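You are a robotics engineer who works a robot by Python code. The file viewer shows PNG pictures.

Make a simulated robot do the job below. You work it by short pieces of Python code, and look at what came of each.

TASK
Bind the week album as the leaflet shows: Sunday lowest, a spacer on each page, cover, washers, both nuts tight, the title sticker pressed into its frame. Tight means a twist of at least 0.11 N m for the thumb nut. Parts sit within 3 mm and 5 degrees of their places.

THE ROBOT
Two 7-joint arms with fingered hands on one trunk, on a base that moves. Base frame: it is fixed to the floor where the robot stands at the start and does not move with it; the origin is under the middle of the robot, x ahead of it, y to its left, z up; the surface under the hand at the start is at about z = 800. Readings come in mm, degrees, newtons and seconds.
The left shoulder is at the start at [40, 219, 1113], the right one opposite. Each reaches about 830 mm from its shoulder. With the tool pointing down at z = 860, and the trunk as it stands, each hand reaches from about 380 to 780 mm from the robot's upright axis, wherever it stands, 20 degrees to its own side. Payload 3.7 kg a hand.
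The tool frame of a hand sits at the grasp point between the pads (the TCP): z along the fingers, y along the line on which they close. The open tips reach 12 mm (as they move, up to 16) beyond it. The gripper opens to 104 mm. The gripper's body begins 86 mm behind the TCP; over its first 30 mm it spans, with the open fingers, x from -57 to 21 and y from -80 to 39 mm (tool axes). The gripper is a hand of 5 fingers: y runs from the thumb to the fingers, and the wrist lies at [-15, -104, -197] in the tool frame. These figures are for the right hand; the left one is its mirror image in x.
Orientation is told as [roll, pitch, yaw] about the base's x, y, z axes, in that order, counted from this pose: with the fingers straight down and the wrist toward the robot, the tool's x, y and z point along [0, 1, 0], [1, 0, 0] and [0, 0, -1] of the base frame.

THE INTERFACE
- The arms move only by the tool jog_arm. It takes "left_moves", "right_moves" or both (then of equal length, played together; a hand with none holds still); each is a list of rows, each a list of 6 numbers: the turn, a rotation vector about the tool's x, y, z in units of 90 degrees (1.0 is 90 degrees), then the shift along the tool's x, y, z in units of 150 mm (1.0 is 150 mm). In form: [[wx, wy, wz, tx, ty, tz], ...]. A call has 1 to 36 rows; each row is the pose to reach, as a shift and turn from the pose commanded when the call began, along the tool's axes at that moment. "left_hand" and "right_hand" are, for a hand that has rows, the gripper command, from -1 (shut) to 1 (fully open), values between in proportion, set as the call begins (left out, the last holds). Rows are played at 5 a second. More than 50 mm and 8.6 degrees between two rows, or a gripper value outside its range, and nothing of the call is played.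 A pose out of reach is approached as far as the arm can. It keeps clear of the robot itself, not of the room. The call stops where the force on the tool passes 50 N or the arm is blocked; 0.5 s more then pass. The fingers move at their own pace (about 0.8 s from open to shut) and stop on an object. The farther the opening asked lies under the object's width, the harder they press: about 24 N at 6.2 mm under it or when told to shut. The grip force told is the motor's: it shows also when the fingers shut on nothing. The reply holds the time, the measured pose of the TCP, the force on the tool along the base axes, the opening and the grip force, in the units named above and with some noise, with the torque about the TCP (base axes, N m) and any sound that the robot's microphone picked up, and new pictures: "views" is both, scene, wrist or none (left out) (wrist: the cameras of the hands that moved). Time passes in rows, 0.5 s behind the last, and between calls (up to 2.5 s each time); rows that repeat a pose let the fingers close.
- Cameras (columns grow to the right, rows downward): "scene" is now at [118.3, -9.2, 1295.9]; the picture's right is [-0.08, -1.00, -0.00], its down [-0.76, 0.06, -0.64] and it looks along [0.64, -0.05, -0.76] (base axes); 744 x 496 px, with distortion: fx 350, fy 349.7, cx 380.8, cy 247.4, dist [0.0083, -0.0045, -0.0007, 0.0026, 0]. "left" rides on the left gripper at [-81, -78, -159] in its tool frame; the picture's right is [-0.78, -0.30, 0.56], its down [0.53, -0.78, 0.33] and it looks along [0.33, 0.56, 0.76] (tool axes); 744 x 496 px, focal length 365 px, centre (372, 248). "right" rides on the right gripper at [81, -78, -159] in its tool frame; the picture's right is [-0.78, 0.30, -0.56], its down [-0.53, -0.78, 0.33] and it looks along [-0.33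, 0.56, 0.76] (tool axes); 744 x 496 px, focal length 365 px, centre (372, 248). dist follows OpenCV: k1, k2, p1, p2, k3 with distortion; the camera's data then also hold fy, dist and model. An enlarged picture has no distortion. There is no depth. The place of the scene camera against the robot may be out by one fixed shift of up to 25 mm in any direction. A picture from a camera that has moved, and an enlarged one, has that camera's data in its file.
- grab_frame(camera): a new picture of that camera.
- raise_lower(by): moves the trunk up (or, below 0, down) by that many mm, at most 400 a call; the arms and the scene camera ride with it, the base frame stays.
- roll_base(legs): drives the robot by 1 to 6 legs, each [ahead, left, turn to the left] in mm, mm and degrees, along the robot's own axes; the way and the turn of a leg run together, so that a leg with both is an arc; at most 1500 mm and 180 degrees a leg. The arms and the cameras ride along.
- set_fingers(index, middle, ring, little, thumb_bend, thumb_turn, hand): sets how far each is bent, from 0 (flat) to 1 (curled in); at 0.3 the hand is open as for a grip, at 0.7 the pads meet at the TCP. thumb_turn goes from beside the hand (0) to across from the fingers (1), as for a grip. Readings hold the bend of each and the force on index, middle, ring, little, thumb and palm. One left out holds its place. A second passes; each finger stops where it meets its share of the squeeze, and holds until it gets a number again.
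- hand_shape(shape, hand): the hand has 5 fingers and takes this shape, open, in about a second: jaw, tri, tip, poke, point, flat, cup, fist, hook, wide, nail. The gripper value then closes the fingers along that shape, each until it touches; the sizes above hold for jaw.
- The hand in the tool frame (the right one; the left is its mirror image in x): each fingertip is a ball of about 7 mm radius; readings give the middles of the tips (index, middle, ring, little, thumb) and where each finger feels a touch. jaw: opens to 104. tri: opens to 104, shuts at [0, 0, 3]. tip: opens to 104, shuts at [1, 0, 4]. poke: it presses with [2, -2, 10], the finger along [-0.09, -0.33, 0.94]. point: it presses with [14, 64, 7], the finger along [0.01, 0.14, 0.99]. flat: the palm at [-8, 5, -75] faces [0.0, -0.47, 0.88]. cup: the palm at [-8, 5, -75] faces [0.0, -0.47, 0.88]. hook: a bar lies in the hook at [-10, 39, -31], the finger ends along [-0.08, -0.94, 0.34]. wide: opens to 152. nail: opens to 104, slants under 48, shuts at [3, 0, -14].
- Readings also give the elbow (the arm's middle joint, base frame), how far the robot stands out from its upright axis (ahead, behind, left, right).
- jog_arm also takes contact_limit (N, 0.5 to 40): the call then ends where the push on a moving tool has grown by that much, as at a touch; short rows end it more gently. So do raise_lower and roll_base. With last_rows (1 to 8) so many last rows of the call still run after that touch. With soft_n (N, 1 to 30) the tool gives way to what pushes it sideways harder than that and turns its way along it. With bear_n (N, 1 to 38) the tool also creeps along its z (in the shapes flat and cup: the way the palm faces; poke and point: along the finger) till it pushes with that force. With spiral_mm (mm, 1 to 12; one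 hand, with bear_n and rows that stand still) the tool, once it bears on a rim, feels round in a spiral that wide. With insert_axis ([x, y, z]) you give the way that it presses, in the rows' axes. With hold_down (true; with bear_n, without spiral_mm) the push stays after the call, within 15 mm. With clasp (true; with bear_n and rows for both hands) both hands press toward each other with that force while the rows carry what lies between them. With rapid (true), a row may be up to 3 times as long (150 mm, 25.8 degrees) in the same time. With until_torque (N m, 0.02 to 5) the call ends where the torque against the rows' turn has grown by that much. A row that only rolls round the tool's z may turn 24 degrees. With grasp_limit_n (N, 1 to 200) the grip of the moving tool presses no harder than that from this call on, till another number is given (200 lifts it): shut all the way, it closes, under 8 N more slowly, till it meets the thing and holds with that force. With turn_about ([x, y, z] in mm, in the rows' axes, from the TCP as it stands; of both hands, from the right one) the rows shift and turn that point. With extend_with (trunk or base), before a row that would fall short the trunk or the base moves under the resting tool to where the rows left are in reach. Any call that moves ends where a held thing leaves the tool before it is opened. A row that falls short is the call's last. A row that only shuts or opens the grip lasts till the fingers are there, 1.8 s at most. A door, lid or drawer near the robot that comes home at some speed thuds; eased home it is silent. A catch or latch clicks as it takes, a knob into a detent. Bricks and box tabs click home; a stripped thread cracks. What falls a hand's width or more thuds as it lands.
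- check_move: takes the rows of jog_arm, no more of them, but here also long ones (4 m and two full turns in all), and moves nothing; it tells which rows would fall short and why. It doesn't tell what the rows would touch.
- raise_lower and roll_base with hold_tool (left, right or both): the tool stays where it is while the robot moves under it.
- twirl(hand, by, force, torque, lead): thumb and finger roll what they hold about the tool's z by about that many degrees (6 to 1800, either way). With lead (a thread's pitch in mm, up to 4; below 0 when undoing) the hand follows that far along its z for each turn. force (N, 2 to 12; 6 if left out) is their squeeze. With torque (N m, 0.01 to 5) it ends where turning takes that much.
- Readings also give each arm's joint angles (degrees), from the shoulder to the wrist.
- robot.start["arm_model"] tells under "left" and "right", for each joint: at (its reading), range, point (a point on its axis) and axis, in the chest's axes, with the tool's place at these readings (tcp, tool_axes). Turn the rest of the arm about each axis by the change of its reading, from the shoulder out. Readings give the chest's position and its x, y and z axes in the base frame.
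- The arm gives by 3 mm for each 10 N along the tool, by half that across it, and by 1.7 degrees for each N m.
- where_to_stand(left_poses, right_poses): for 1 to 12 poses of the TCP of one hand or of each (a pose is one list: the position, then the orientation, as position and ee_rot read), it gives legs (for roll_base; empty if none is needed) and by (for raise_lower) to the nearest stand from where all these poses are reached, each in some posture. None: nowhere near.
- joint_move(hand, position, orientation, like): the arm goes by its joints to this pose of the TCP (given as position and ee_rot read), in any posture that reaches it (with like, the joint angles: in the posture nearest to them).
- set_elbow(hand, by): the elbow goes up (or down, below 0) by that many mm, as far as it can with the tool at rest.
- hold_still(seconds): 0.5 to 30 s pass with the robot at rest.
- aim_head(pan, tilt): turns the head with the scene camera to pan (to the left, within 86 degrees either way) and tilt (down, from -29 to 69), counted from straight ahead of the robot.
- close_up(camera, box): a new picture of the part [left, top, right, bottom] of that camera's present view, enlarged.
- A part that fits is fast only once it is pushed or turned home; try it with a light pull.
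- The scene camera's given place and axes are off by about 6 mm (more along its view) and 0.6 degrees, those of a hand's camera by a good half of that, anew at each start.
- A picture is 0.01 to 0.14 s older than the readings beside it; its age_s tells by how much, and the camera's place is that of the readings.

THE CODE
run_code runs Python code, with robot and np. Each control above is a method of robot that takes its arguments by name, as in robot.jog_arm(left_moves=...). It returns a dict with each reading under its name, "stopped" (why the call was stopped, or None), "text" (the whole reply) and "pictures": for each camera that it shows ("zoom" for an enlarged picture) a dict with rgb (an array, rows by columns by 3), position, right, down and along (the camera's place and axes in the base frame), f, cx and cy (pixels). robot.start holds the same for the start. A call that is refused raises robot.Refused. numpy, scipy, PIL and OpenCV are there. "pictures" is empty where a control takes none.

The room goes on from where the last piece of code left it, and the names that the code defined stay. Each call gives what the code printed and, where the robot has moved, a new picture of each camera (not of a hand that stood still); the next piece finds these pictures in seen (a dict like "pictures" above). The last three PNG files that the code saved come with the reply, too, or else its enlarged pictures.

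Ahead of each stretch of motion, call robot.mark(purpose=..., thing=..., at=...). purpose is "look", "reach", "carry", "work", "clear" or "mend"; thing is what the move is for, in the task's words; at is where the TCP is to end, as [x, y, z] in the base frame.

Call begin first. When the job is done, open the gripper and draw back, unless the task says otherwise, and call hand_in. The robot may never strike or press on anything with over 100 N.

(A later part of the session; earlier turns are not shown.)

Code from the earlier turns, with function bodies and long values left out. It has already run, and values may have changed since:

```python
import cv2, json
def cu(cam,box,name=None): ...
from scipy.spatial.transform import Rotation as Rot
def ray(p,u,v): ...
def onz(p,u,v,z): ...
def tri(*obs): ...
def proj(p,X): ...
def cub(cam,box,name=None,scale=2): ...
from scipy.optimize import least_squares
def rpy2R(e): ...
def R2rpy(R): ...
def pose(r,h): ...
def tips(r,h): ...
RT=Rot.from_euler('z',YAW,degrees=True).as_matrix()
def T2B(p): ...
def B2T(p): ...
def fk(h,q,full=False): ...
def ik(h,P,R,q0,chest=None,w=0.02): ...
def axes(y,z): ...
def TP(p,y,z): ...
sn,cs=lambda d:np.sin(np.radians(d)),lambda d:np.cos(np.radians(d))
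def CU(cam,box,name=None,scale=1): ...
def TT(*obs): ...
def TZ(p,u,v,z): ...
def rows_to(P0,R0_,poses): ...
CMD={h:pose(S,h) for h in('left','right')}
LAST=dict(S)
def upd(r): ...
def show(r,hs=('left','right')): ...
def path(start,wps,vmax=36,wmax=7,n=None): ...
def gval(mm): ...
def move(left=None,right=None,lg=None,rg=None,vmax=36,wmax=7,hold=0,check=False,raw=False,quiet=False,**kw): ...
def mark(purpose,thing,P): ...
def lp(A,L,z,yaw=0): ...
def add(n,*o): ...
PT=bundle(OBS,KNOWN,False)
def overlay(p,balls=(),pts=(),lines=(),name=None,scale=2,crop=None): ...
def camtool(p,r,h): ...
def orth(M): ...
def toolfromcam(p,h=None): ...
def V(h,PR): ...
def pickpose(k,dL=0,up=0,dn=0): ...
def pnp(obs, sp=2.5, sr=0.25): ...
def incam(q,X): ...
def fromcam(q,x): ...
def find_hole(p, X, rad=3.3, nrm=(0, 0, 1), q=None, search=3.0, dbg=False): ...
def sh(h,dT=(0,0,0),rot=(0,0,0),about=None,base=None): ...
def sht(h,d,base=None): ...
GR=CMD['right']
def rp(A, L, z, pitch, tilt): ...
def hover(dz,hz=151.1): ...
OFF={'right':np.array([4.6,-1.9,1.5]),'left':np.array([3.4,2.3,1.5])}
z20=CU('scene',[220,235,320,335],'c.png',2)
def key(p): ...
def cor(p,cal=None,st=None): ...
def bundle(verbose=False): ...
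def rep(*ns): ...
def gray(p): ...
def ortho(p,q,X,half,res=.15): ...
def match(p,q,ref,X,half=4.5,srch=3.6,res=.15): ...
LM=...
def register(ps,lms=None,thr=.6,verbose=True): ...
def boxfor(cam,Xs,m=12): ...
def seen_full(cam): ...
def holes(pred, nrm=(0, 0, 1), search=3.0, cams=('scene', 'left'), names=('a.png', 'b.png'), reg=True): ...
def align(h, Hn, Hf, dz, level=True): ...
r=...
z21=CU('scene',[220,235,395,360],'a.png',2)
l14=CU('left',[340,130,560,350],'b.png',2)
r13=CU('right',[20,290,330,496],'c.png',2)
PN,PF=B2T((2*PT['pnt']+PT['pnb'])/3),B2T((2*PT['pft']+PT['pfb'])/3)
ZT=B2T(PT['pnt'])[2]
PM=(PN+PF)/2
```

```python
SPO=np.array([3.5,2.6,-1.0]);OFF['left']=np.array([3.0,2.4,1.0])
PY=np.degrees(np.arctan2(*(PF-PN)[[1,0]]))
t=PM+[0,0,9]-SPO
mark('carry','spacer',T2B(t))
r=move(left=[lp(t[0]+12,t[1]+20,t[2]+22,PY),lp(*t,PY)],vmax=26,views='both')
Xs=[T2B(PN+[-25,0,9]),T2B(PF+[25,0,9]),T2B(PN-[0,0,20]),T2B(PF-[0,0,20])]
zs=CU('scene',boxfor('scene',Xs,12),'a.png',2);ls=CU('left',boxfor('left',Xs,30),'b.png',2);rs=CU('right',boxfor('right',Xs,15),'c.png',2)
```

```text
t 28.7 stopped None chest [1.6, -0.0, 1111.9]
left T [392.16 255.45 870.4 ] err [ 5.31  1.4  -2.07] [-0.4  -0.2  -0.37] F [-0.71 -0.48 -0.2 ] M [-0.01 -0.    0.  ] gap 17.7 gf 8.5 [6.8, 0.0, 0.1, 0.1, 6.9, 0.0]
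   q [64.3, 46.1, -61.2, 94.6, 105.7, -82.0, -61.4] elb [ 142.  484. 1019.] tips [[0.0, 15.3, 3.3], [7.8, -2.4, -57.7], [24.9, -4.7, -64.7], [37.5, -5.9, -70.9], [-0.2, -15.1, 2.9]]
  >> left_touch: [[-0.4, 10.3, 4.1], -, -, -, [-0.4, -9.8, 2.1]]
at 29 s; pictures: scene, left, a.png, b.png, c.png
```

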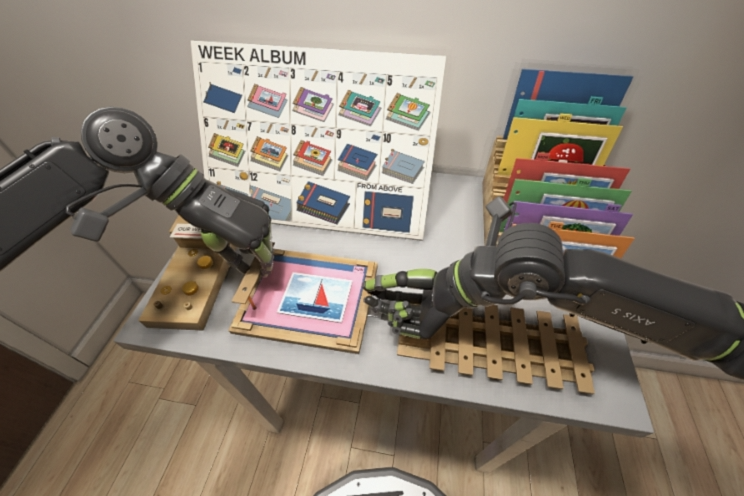

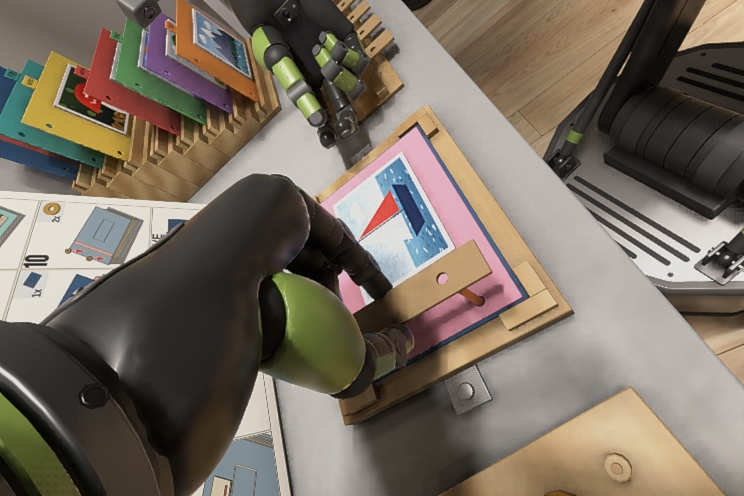

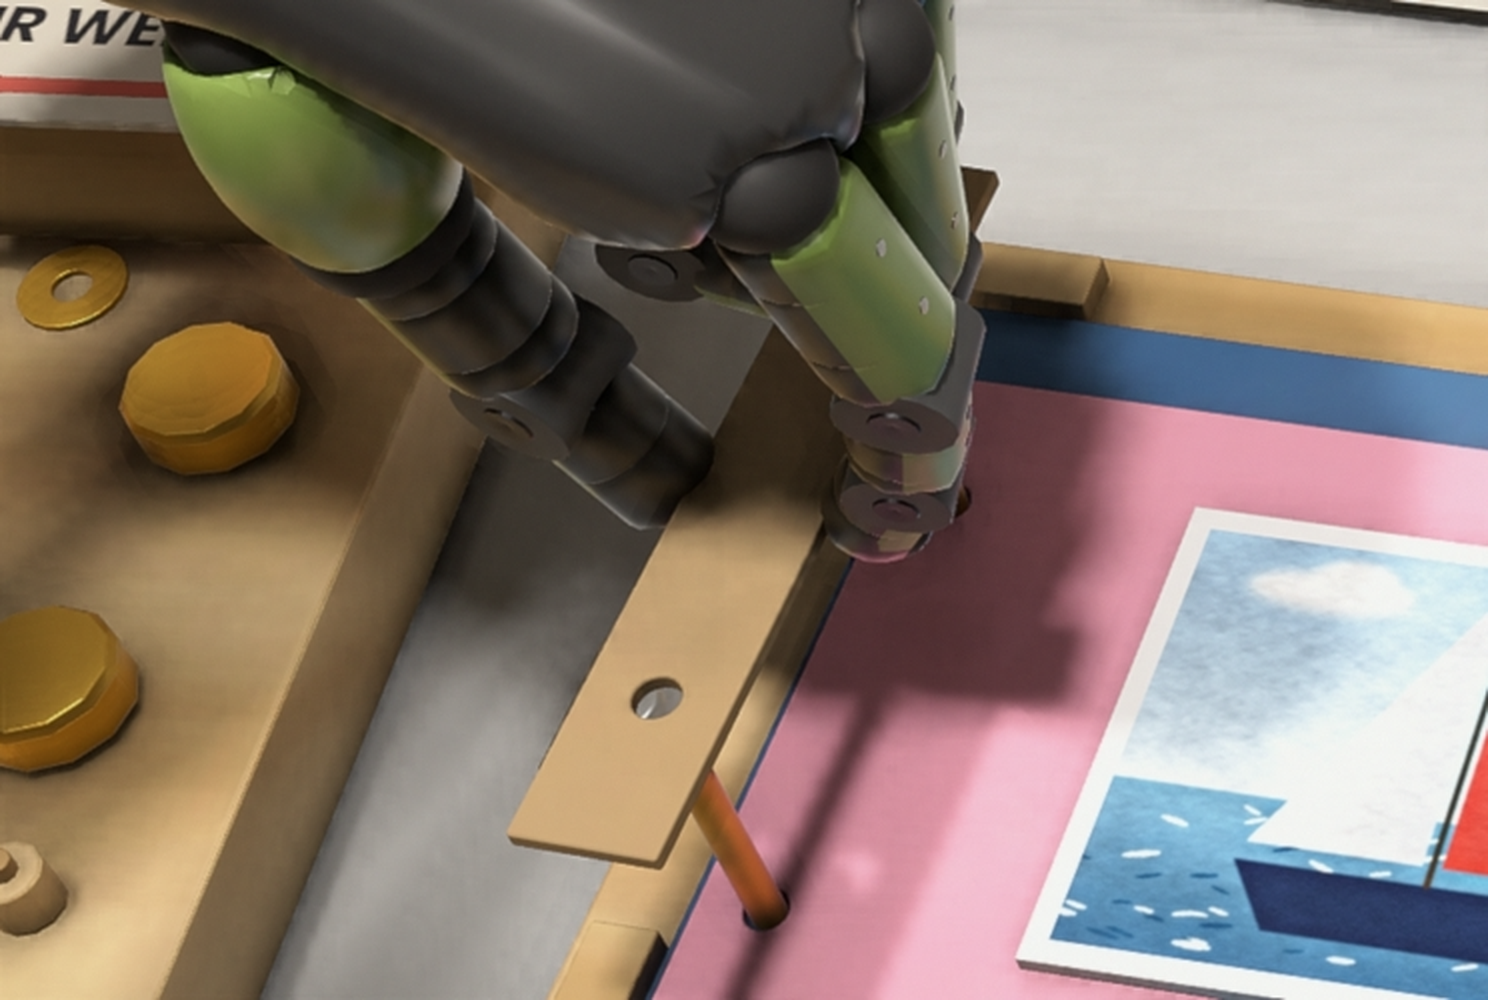

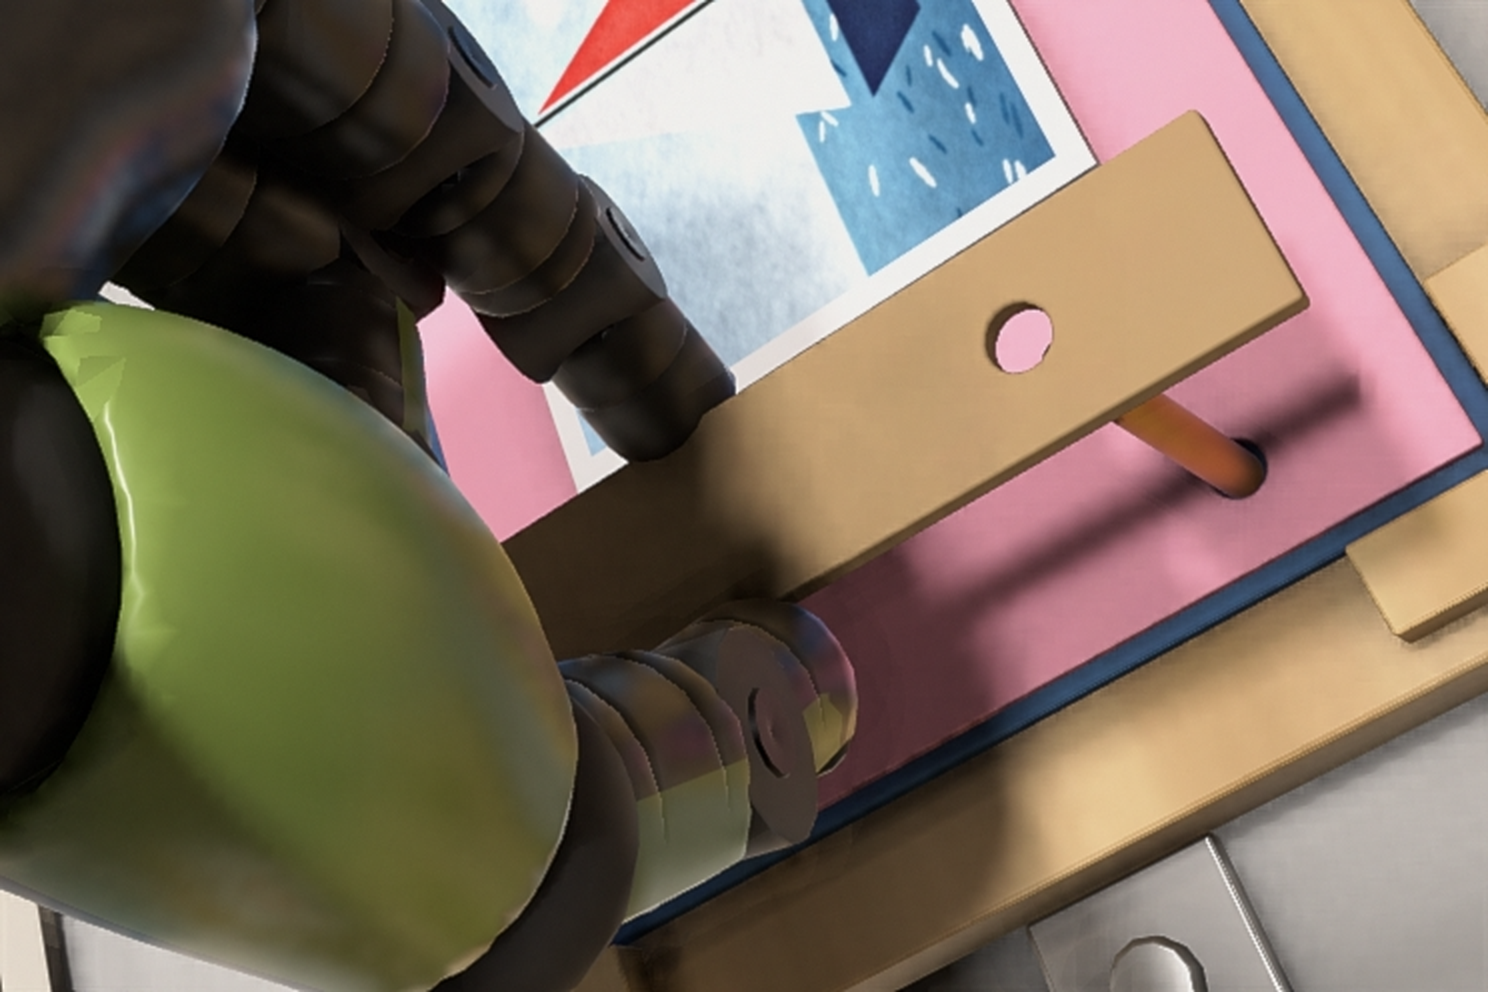

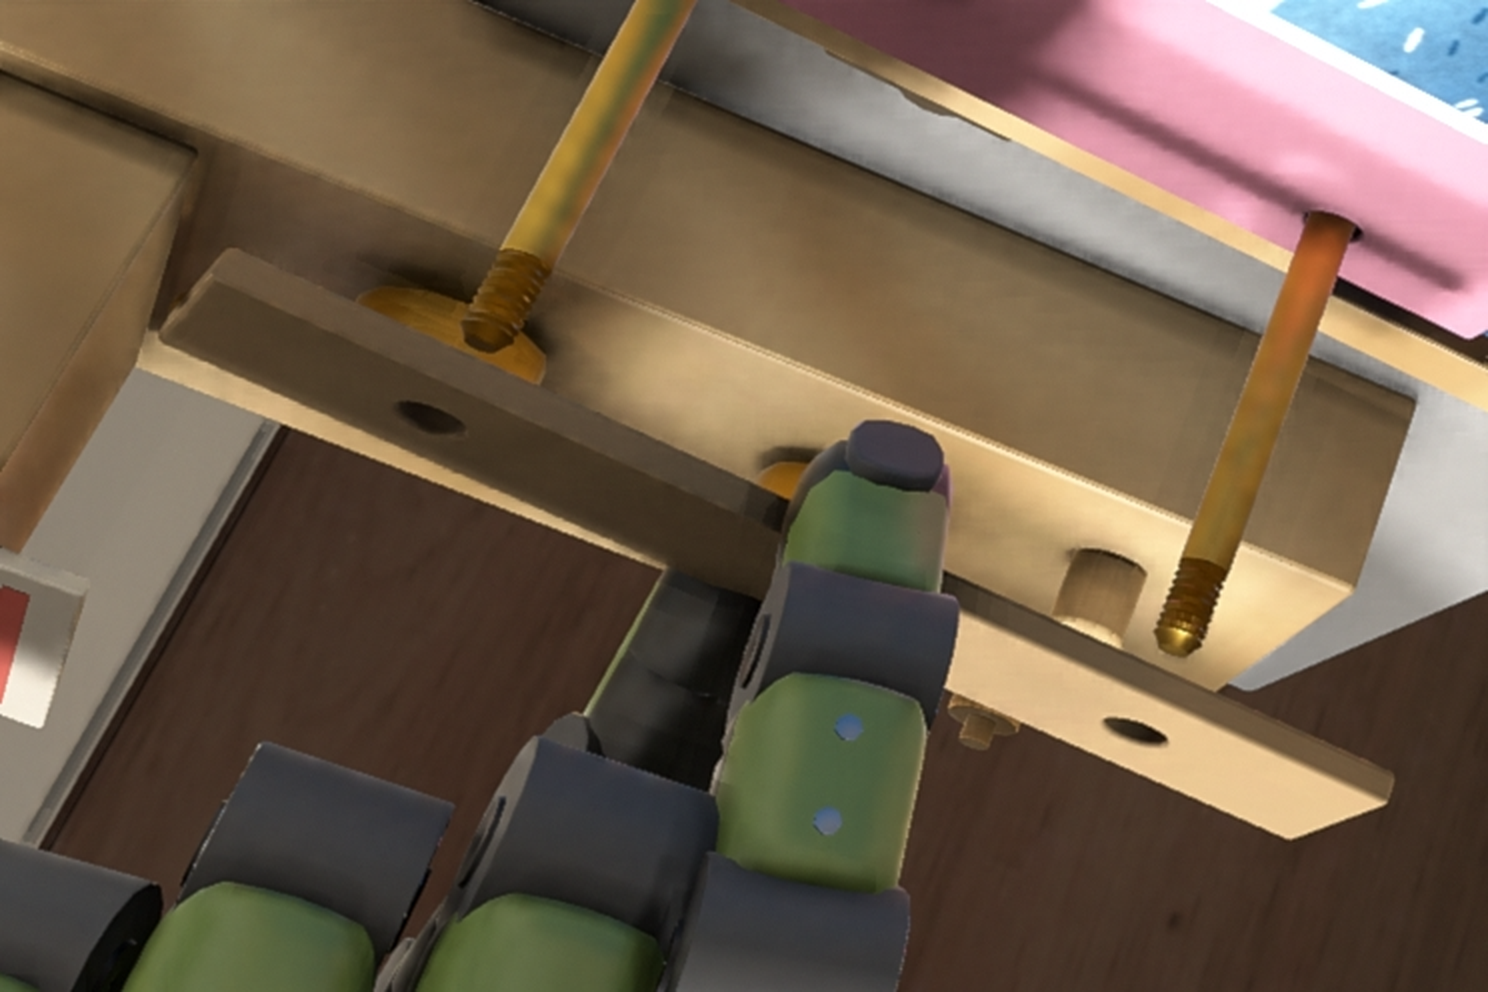

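```python
def reg_left():
    ps=[CU('left',boxfor('left',[PT[k] for k in g],28)) for g in(('screwL','plNL','plFL'),('jNL','c2','c1','c3'))]
    ps.append(CU('left',[480,340,744,496]));register(ps);return ps
def reg_scene():
    p=CU('scene',boxfor('scene',[PT[k] for k in('c2','jNL','nf','pegR')],22));register([p]);return p
LM['scene']=[('c1',z20,4.5),('c2',z20,4.5),('c3',z20,4.5),('jNL',z20,4.5),('nf',z20,13.5)]
lregs=reg_left();reg_scene()
def spose(x): return T2B(x[:3]),RT@Rot.from_euler('xyz',x[3:],degrees=True).as_matrix()
MP=dict(hn=(-35,0,0),hf=(35,0,0),NL=(-57.3,9.8,0),NR=(-57.3,-9.8,0),FR=(57.3,-9.8,0),FL=(57.3,9.8,0))
ob=[(zs,'hn',657,698),(zs,'NL',508,837),(zs,'NR',657,861),(zs,'FR',996,172),(ls,'hn',1020,338),(ls,'NR',1196,109),(ls,'NL',1304,296)]
dr=np.mean([np.array([484,343])/2-proj(cor(rs),PT['pft']),np.array([1176,649])/2-proj(cor(rs),PT['pnt'])],0);print('dr',dr)
ob+=[(rs,n,u-2*dr[0],v-2*dr[1]) for n,u,v in(('hf',431,418),('hn',1135,731),('FR',214,273),('FL',159,337),('NR',1388,801),('NL',1290,839))]
def f(x):
    c,R=spose(x);return np.concatenate([(proj(cor(p),c+R@MP[n])-[u/2,v/2])*(1 if n[0]=='h' else .4) for p,n,u,v in ob])
s=least_squares(f,np.r_[PM+[0,0,9],0,0,0]);print(s.x,s.fun.round(1))
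def sholes(x):
    c,R=spose(x);return np.array([B2T(c+R@MP['hn']),B2T(c+R@MP['hf'])])
print(sholes(s.x)-[PN,PF]);xman=s.x
def seg(a,b,n): return [(np.array(a,float)+(np.array(b,float)-a)*t,np.array(b,float)-a) for t in np.linspace(0,1,n)]
def circ(c,r,n=36): return [(np.array(c,float)+r*np.array([np.cos(t),np.sin(t),0]),np.array([-np.sin(t),np.cos(t),0])) for t in np.linspace(0,2*np.pi,n,endpoint=False)]
EDG={'scene':circ((-35,0,0),3.25)+seg((-55,9.9,0),(-14,9.9,0),20)+seg((-55,-9.9,0),(-14,-9.9,0),14)+seg((-57.4,-8,0),(-57.4,8,0),6)+seg((57.4,-9,0),(57.4,-7,0),3)+seg((51,-9.9,0),(56,-9.9,0),5),
     'left':circ((-35,0,0),3.25)+seg((-55,-9.9,0),(-12,-9.9,0),20)+seg((2,-9.9,0),(12,-9.9,0),6)+seg((-57.4,-8,0),(-57.4,8,0),8)+seg((-55,9.9,0),(-14,9.9,0),14)}
def edgefit(views,x0,EDG=EDG,prior=(3,3,3,1.5,1.5,1.5),steps=(1.6,1.0,.6,.4)):
    x=np.array(x0,float)
    D=[(cor(p),cv2.GaussianBlur(np.sqrt(p['rgb'].astype(np.float32)+8),(0,0),.8),np.array([e[0] for e in EDG[p['cam']]]),np.array([e[1] for e in EDG[p['cam']]])) for p in views]
    for w in steps:
        c,R=spose(x);M=[]
        for q,im,Pm,Tm in D:
            W=c+Pm@R.T;uv=proj(q,W);tv=proj(q,W+.01*Tm@R.T)-uv;tv/=np.linalg.norm(tv,axis=1)[:,None];nv=tv[:,::-1]*[1,-1]
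            ppm=q['f']/((c-q['position'])@q['along']);ss=np.arange(-w*ppm-.5,w*ppm+.51,.25)
            def smp(o):
                G=(uv[:,None]+nv[:,None]*(ss+o)[None,:,None]-.5).astype(np.float32);return cv2.remap(im,G[...,0],G[...,1],cv2.INTER_LINEAR,borderMode=cv2.BORDER_REPLICATE)
            g=np.linalg.norm(smp(.8)-smp(-.8),axis=2);j=g.argmax(1);gm=g.max(1)
            wt=np.clip(gm/.8,0,1)*((j>0)&(j<len(ss)-1))
            M.append((q,Pm,uv+nv*ss[j][:,None],nv,wt/ppm))
        def f(x_):
            c,R=spose(x_);return np.concatenate([((proj(q,c+Pm@R.T)-t)*nv).sum(1)*wt/.15 for q,Pm,t,nv,wt in M]+[(x_-x0)/prior])
        s=least_squares(f,x,loss='cauchy');x=s.x
    return x,float(np.median(np.abs(s.fun[:-6]))*.15)
def fit_spacer(pred,zs,ls,names=('a.png','b.png')):
    X=T2B(pred-[35,0,0]);ob=[]
    for p in(zs,ls):
        uv,sc=find_hole(p,X,3.25,search=4);ob.append((cor(p),*uv))
    Y,e=tri(*ob);x0=np.r_[B2T(Y)+[35*cs(PY),35*sn(PY),0],0,0,PY]
    x,med=edgefit([zs,ls],x0)
    c,R=spose(x);out=[c+R@np.array(k) for k in((-57.5,10,0),(57.5,10,0),(57.5,-10,0),(-57.5,-10,0),(-57.5,10,0))]
    for p,nm in zip((zs,ls),names): overlay(p,pts=[c+R@MP['hn']],lines=[out]+[[T2B(a),T2B(a)-[0,0,45]] for a in(PN,PF)],name=nm,scale=1.5)
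    print('hole tri',B2T(Y)-PN,e,'fit',x,'med',round(med,2));H=sholes(x);print(H-[PN,PF]);return x,H
x,H=fit_spacer(PM+[0,0,9],zs,ls)
```

```text
left reg [-0.69  0.11 -0.33 -0.11 -0.14 -0.05] {'screwL': 0.2, 'plNL': 3.3, 'plFL': 14.3, 'c3': 0.1, 'jNL': 8.2}
scene reg [-0.02  0.03 -0.01 -0.   -0.    0.  ] {'c1': 0.1, 'c2': 0.1, 'c3': 0.2, 'jNL': 0.3}
dr [ 5.58 -3.38]
[391.2  256.2  870.19   1.84   0.4   -0.93] [ 0.3 -1.4 -0.  -1.3  0.1 -0.8 -0.4 -0.5  0.2  0.3 -0.   0.5 -0.5  0.2  1.  -0.   0.7 -0.3 -0.1  0.4  0.1  0.6 -0.1  0.1  0.8  0.1]
[[ 0.87 -0.09  7.97]
 [ 0.84 -0.82  7.48]]
hole tri [ 0.73 -0.22  7.99] [0.3 0.3] fit [390.73 255.95 870.25   1.01   0.52  -1.07] med 0.07
[[ 0.41 -0.24  8.1 ]
 [ 0.37 -1.15  7.46]]
at 29 s; pictures: a.png, b.png
```

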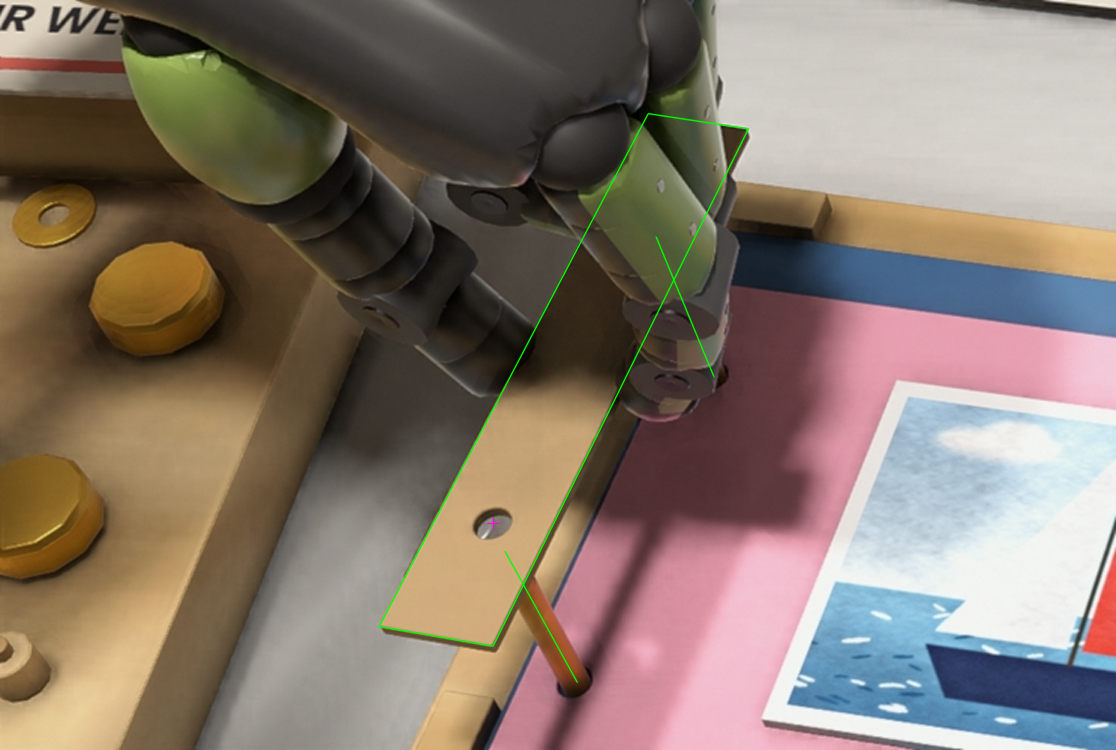

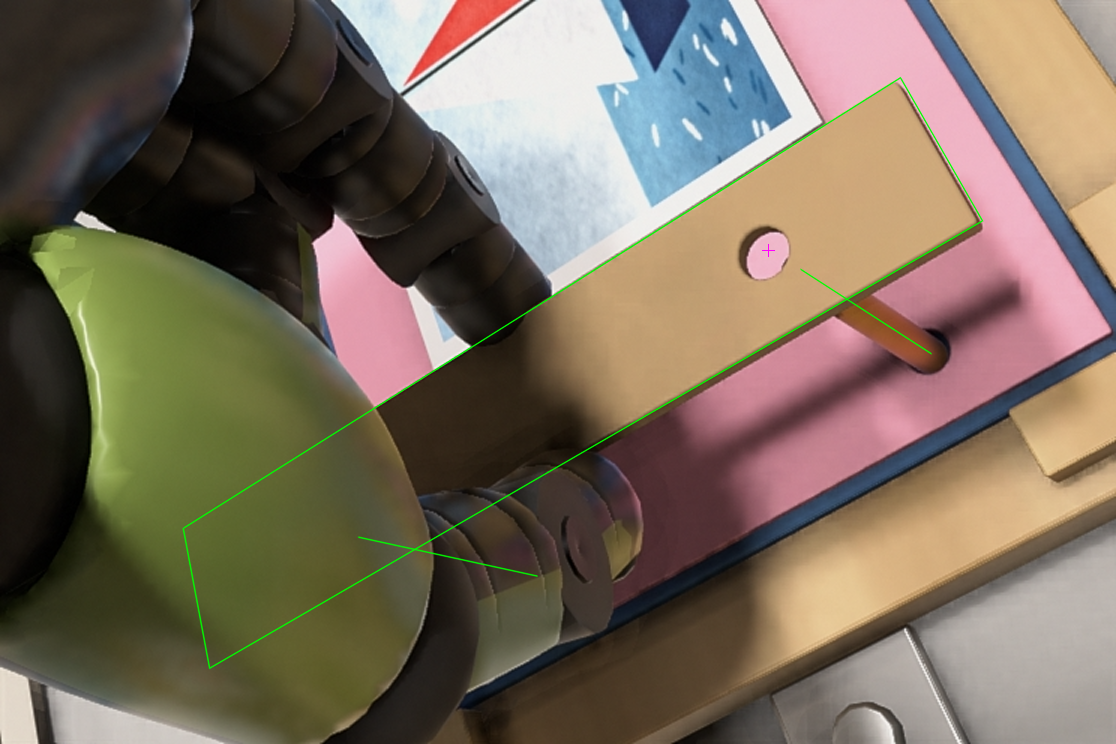

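```python
base=sh('left',(-0.1,0.3,0),(0,-0.4,0.65))
r=move(left=[sh('left',(0,0,-z),base=base) for z in(3,6,9,12,14)],raw=True,contact_limit=2)
def look3(dz,names=('a.png','b.png','c.png')):
    Xs=[T2B(PN+[-25,0,dz]),T2B(PF+[25,0,dz]),T2B(PN-[0,0,20]),T2B(PF-[0,0,20])]
    return CU('scene',boxfor('scene',Xs,12),names[0]),CU('left',boxfor('left',Xs,30),names[1]),CU('right',boxfor('right',Xs,15),names[2])
zs1,ls1,rs1=zs,ls,rs
zs,ls,rs=look3(0)
```

```text
t 30.1 stopped None chest [1.6, -0.0, 1111.9]
left T [390.51 255.87 857.6 ] err [ 3.76  1.52 -0.87] [-0.5  -0.3  -0.62] F [-0.75  0.13 -0.5 ] M [-0.   -0.03 -0.02] gap 17.8 gf 8.4 [6.9, 0.0, 0.0, 0.1, 7.1, 0.0]
   q [62.7, 46.3, -61.4, 94.7, 104.5, -80.4, -62.1] elb [ 142.  485. 1016.] tips [[0.0, 15.3, 3.3], [7.8, -2.4, -57.7], [24.9, -4.7, -64.7], [37.5, -5.9, -70.9], [-0.2, -15.1, 2.9]]
  >> left_touch: [[0.0, 11.1, 3.8], -, -, -, [0.1, -9.1, 3.1]]
at 30 s; pictures: scene, left, a.png, b.png, c.png
```

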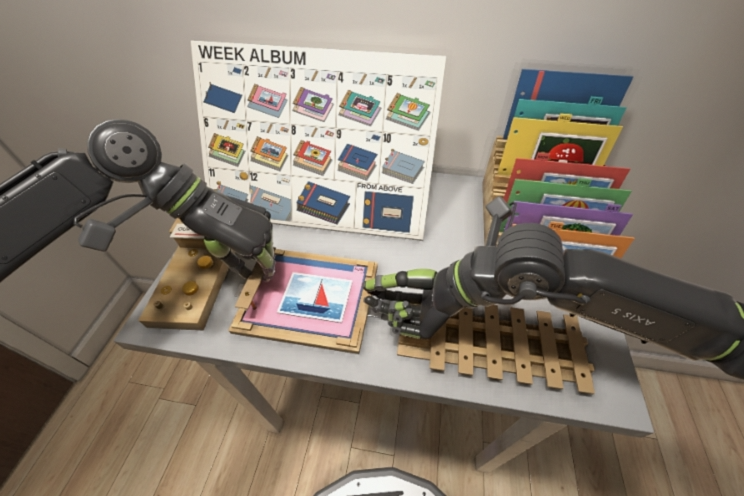

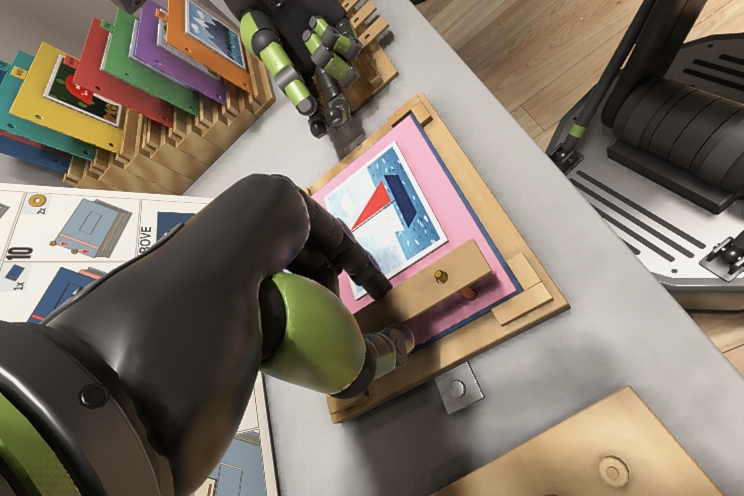

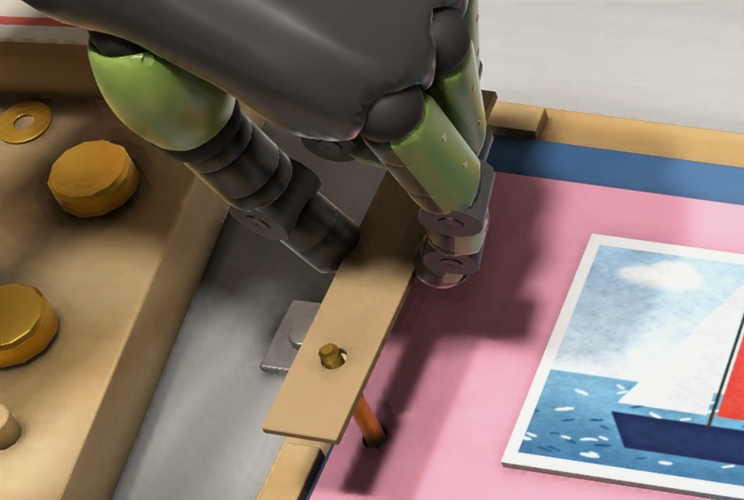

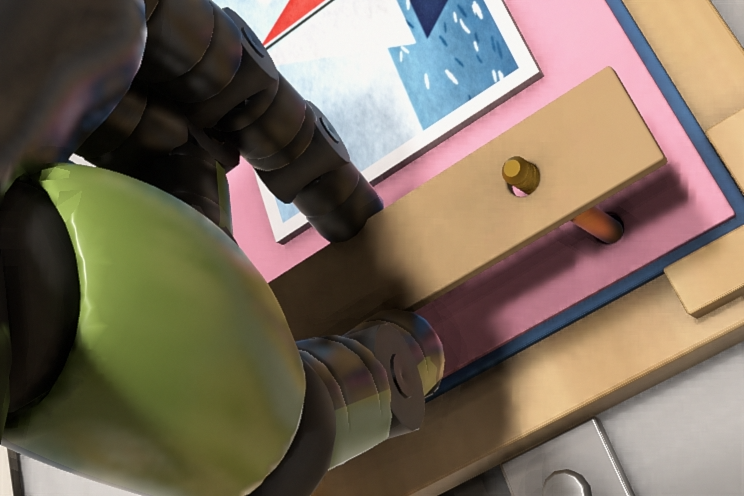

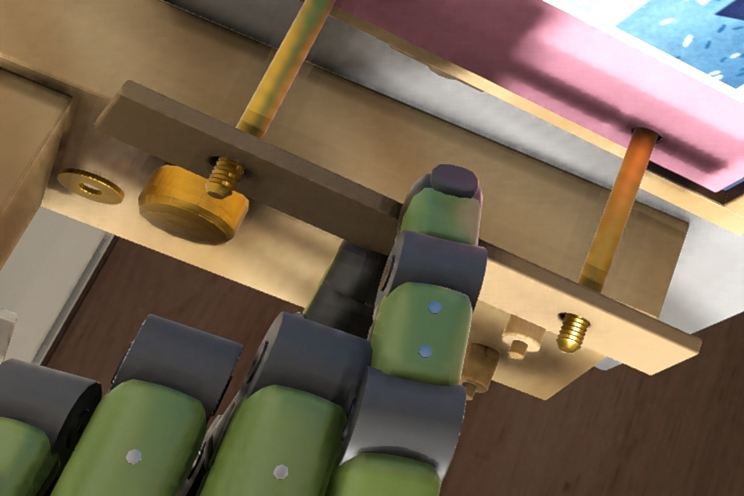

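```python
SP_OK=CMD['left']
r=move(left=[sh('left',(0,0,-27))],vmax=8,contact_limit=3)
if not r['stopped']:
    mark('clear','spacer',sh('left',(0,0,60))[0])
    r=move(left=[CMD['left'],CMD['left'],sh('left',(0,0,8)),sh('left',(0,0,28)),sh('left',(0,-2,50)),sh('left',(0,-8,66))],raw=True,lg=25,views='both')
    zs,ls,rs=look3(-30)
```

```text
t 31.7 stopped None chest [1.6, 0.1, 1111.9]
left T [390.46 254.83 830.4 ] err [ 3.71  0.48 -1.07] [-0.5  -0.3  -0.62] F [0.42 0.82 1.  ] M [0.01 0.04 0.02] gap 17.7 gf 8.5 [6.6, 0.0, 0.0, 0.0, 7.1, 0.0]
   q [59.9, 46.0, -62.2, 94.0, 102.8, -78.2, -64.1] elb [ 138.  479. 1000.] tips [[0.0, 15.3, 3.3], [7.8, -2.4, -57.7], [24.9, -4.7, -64.7], [37.5, -5.9, -70.9], [-0.2, -15.1, 2.9]]
  >> left_touch: [[-0.9, 11.3, 4.2], -, -, -, [0.4, -8.1, 2.9]]
t 34.0 stopped None chest [1.7, -0.3, 1111.9]
left T [390.75 247.69 896.9 ] err [ 4.01  1.34 -0.57] [-0.5  -0.3  -0.62] F [-0.05  0.19  0.1 ] M [-0.03  0.02 -0.05] gap 27.5 gf 0.1 [0.0, 0.1, 0.0, 0.1, 0.0, 0.0]
   q [65.9, 45.8, -59.1, 97.0, 105.9, -83.7, -57.2] elb [ 145.  483. 1029.] tips [[0.3, 19.3, 4.0], [7.6, -4.5, -47.7], [24.9, -7.4, -54.8], [36.4, -7.2, -62.5], [-0.3, -20.3, 2.9]]
at 34 s; pictures: scene, left, a.png, b.png, c.png
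```

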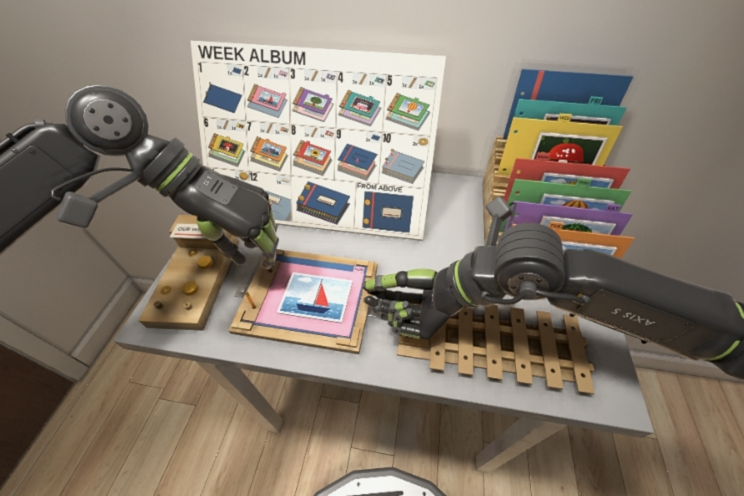

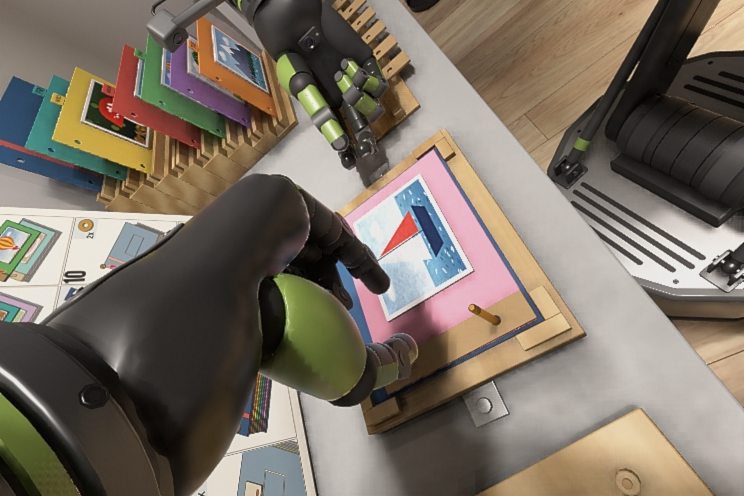

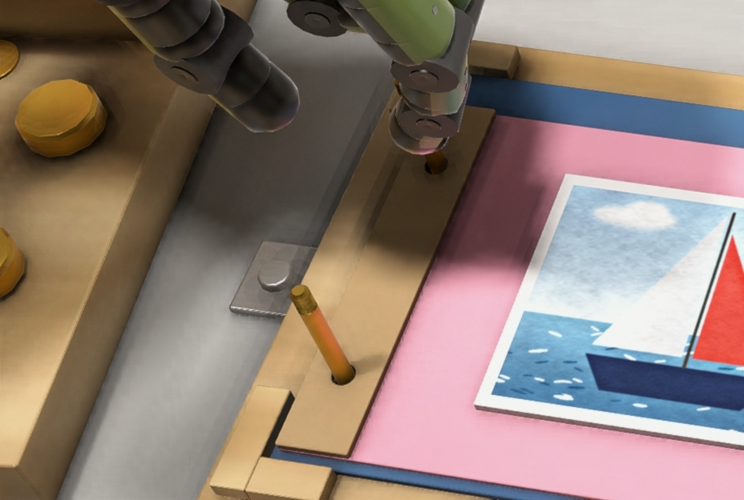

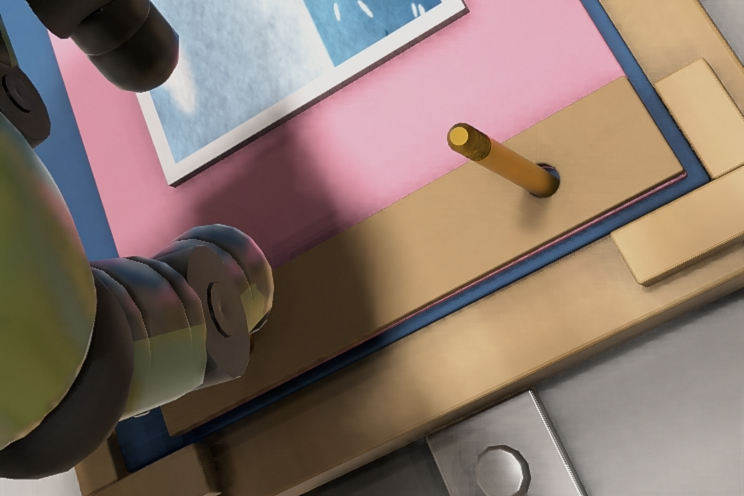

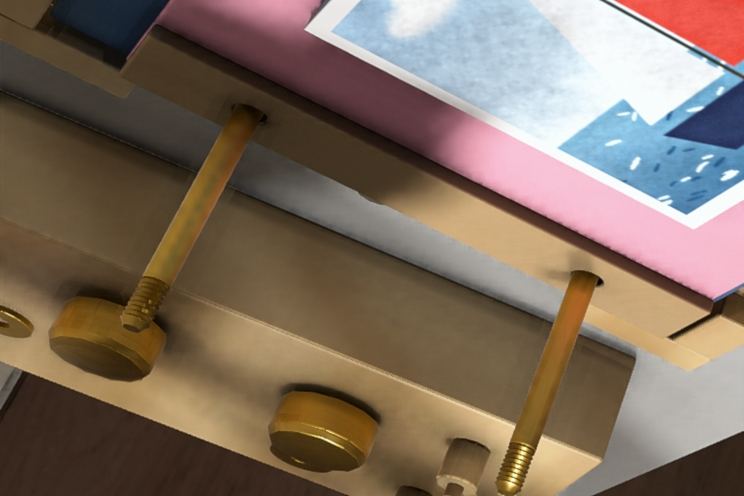

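```python
def pagegrasp(k,dL=0,up=0,dn=0):
    P,R=GR;return (P+T2B([(k-4)*34.25-1.2,dL+.15*(4-k),(k-4)*13.93])+R@np.array([up,dn,0.]),R)
def spgrasp(j,dz=0): return lp(359.1,10.9-39.08*j,820.9+dz)
def go_pick(k,j,name,up=0):
    g=pagegrasp(k,-24,up);A,L,z=B2T(g[0]);c=B2T(CMD['right'][0])
    wr=[rp(386,-45,max(912,c[2]+40),86,8),rp(400+.15*(A-500),-268,max(925,z+15),48,3),rp(A-38,-330,z+10,16,0),g]
    s_=B2T(spgrasp(j)[0])
    wl=[lp(378,.5*s_[1]+110,915),lp(s_[0]+1,s_[1]+12,872),spgrasp(j,24)]
    n=max(len(path(CMD['left'],wl)),len(path(CMD['right'],wr)));a=path(CMD['left'],wl,n=n);b=path(CMD['right'],wr,n=n)
    gap=[B2T(x[0])[1]-45-B2T(y[0])[1]-11 for x,y in zip(a,b)];print('gap',np.round(gap));assert min(gap)>25
    t=robot.check_move(left_moves=rows_to(*CMD['left'],a),right_moves=rows_to(*CMD['right'],b))['text'];print(t.split('\n')[0]);assert 'every row' in t
    mark('reach',name+' and spacer',pagegrasp(k,0,up)[0])
    return move(left=wl,right=wr,views='both')
r=go_pick(1,1,'Saturday page')
```

```text
gap [119. 129. 142. 157. 173. 190. 206. 223. 239. 253. 263. 270. 273. 274. 271. 263. 244. 224. 213.]
every row is in reach
t 39.9 stopped None chest [0.7, -1.5, 1113.1]
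left T [362.83 -26.63 843.3 ] err [ 3.73  1.55 -1.6 ] [-0.4 -0.1 -0.4] F [ 0.56  0.24 -0.1 ] M [ 0.01  0.01 -0.02] gap 27.5 gf 0.1 [0.0, 0.0, 0.0, 0.0, 0.0, 0.1]
   q [65.7, 13.1, -76.1, 100.6, 81.8, -66.8, -23.2] elb [255. 341. 992.] tips [[0.3, 19.3, 4.0], [7.6, -4.5, -47.7], [24.9, -7.4, -54.8], [36.4, -7.2, -62.5], [-0.3, -20.3, 2.9]]
right T [ 520.35 -297.42  877.3 ] err [ 3.85 -0.07 -1.05] [-0.2   0.1  -0.17] F [-0.41 -0.41  0.6 ] M [ 0.02  0.   -0.01] gap 11.7 gf 0.0 [0.0, 0.0, 0.0, 0.0, 0.0, 0.1]
   q [1.1, 30.4, 37.9, 80.0, -74.1, 78.8, -162.4] elb [ 153. -364.  847.] tips [[8.9, 11.1, 4.4], [-8.4, 11.7, 3.9], [-24.9, -7.1, -54.9], [-36.4, -7.6, -62.5], [0.2, -13.6, 2.4]]
at 40 s; pictures: scene, right, left
```

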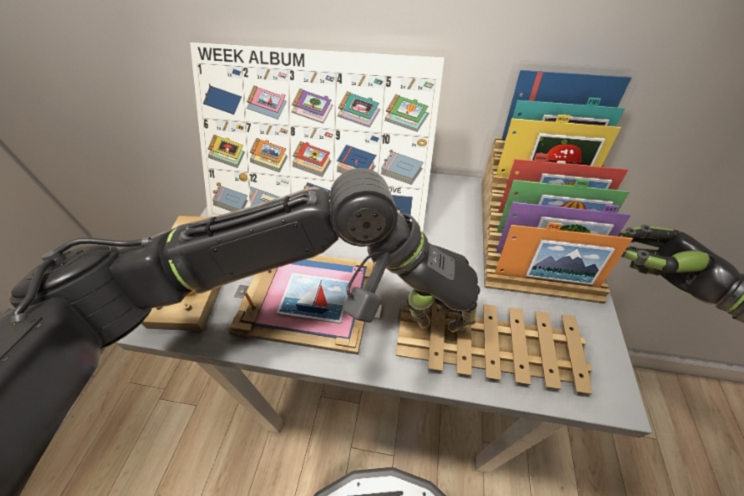

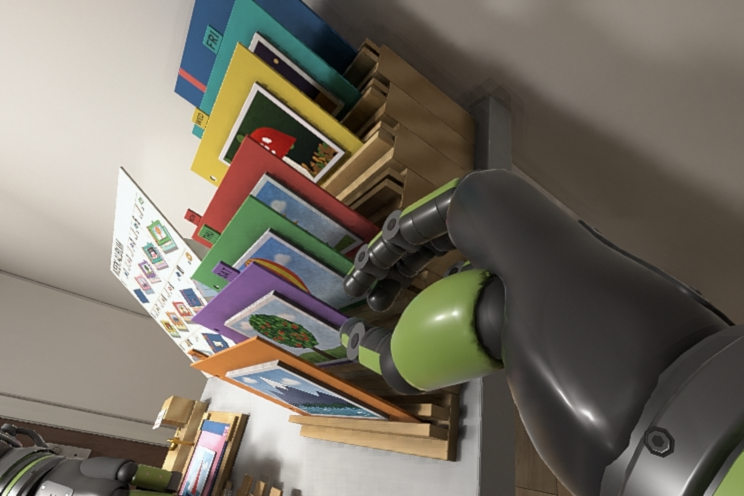

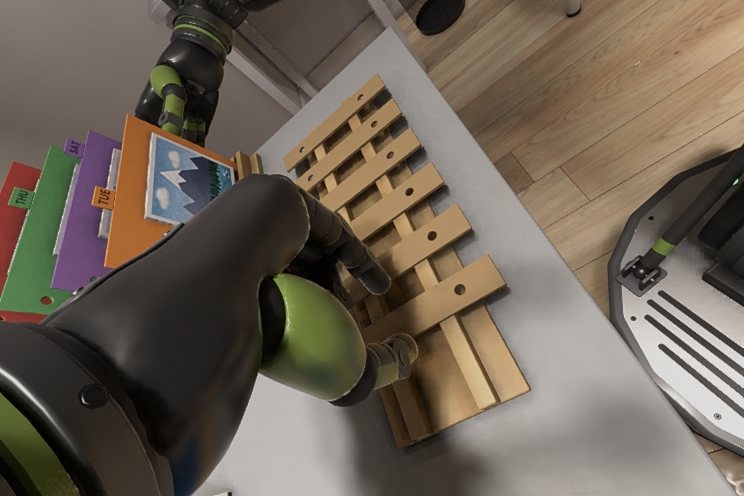

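```python
def go_in(k,j,up=0,dR=(0,0,0),dLft=(0,0,0)):
    r=move(left=[sh('left',dLft,base=spgrasp(j))],right=[sht('right',dR,base=pagegrasp(k,0,up))],vmax=9,contact_limit=3,views='both')
    return r,CU('right',[180,220,440,400],'a.png'),CU('left',[320,225,560,405],'b.png')
r,ra,la=go_in(1,1)
```

```text
t 41.5 stopped None chest [0.6, -1.4, 1113.1]
left T [361.08 -27.05 820.5 ] err [ 1.98  1.13 -0.4 ] [-0.4 -0.1 -0.4] F [ 0.48 -0.71  0.  ] M [ 0.02  0.   -0.03] gap 27.5 gf 0.1 [0.0, 0.1, 0.0, 0.1, 0.0, 0.0]
   q [63.4, 13.3, -77.5, 99.8, 79.9, -65.0, -24.7] elb [247. 341. 976.] tips [[0.3, 19.3, 4.0], [7.6, -4.5, -47.7], [24.9, -7.4, -54.8], [36.4, -7.2, -62.5], [-0.3, -20.3, 2.9]]
right T [ 519.97 -273.94  878.  ] err [ 3.48 -0.59 -0.35] [-0.2   0.2  -0.17] F [ 0.46 -0.2   1.  ] M [-0.01 -0.    0.  ] gap 11.6 gf 0.1 [0.0, 0.5, 0.0, 0.0, 0.1, 0.0]
   q [0.1, 28.2, 36.5, 84.9, -75.6, 76.0, -160.2] elb [ 144. -355.  840.] tips [[8.9, 11.1, 4.4], [-8.4, 11.7, 3.9], [-24.9, -7.1, -54.9], [-36.4, -7.6, -62.5], [0.2, -13.6, 2.4]]
  >> right_touch: [-, [-7.7, 31.3, 0.6], -, -, -]
at 42 s; pictures: scene, right, left, a.png, b.png
```

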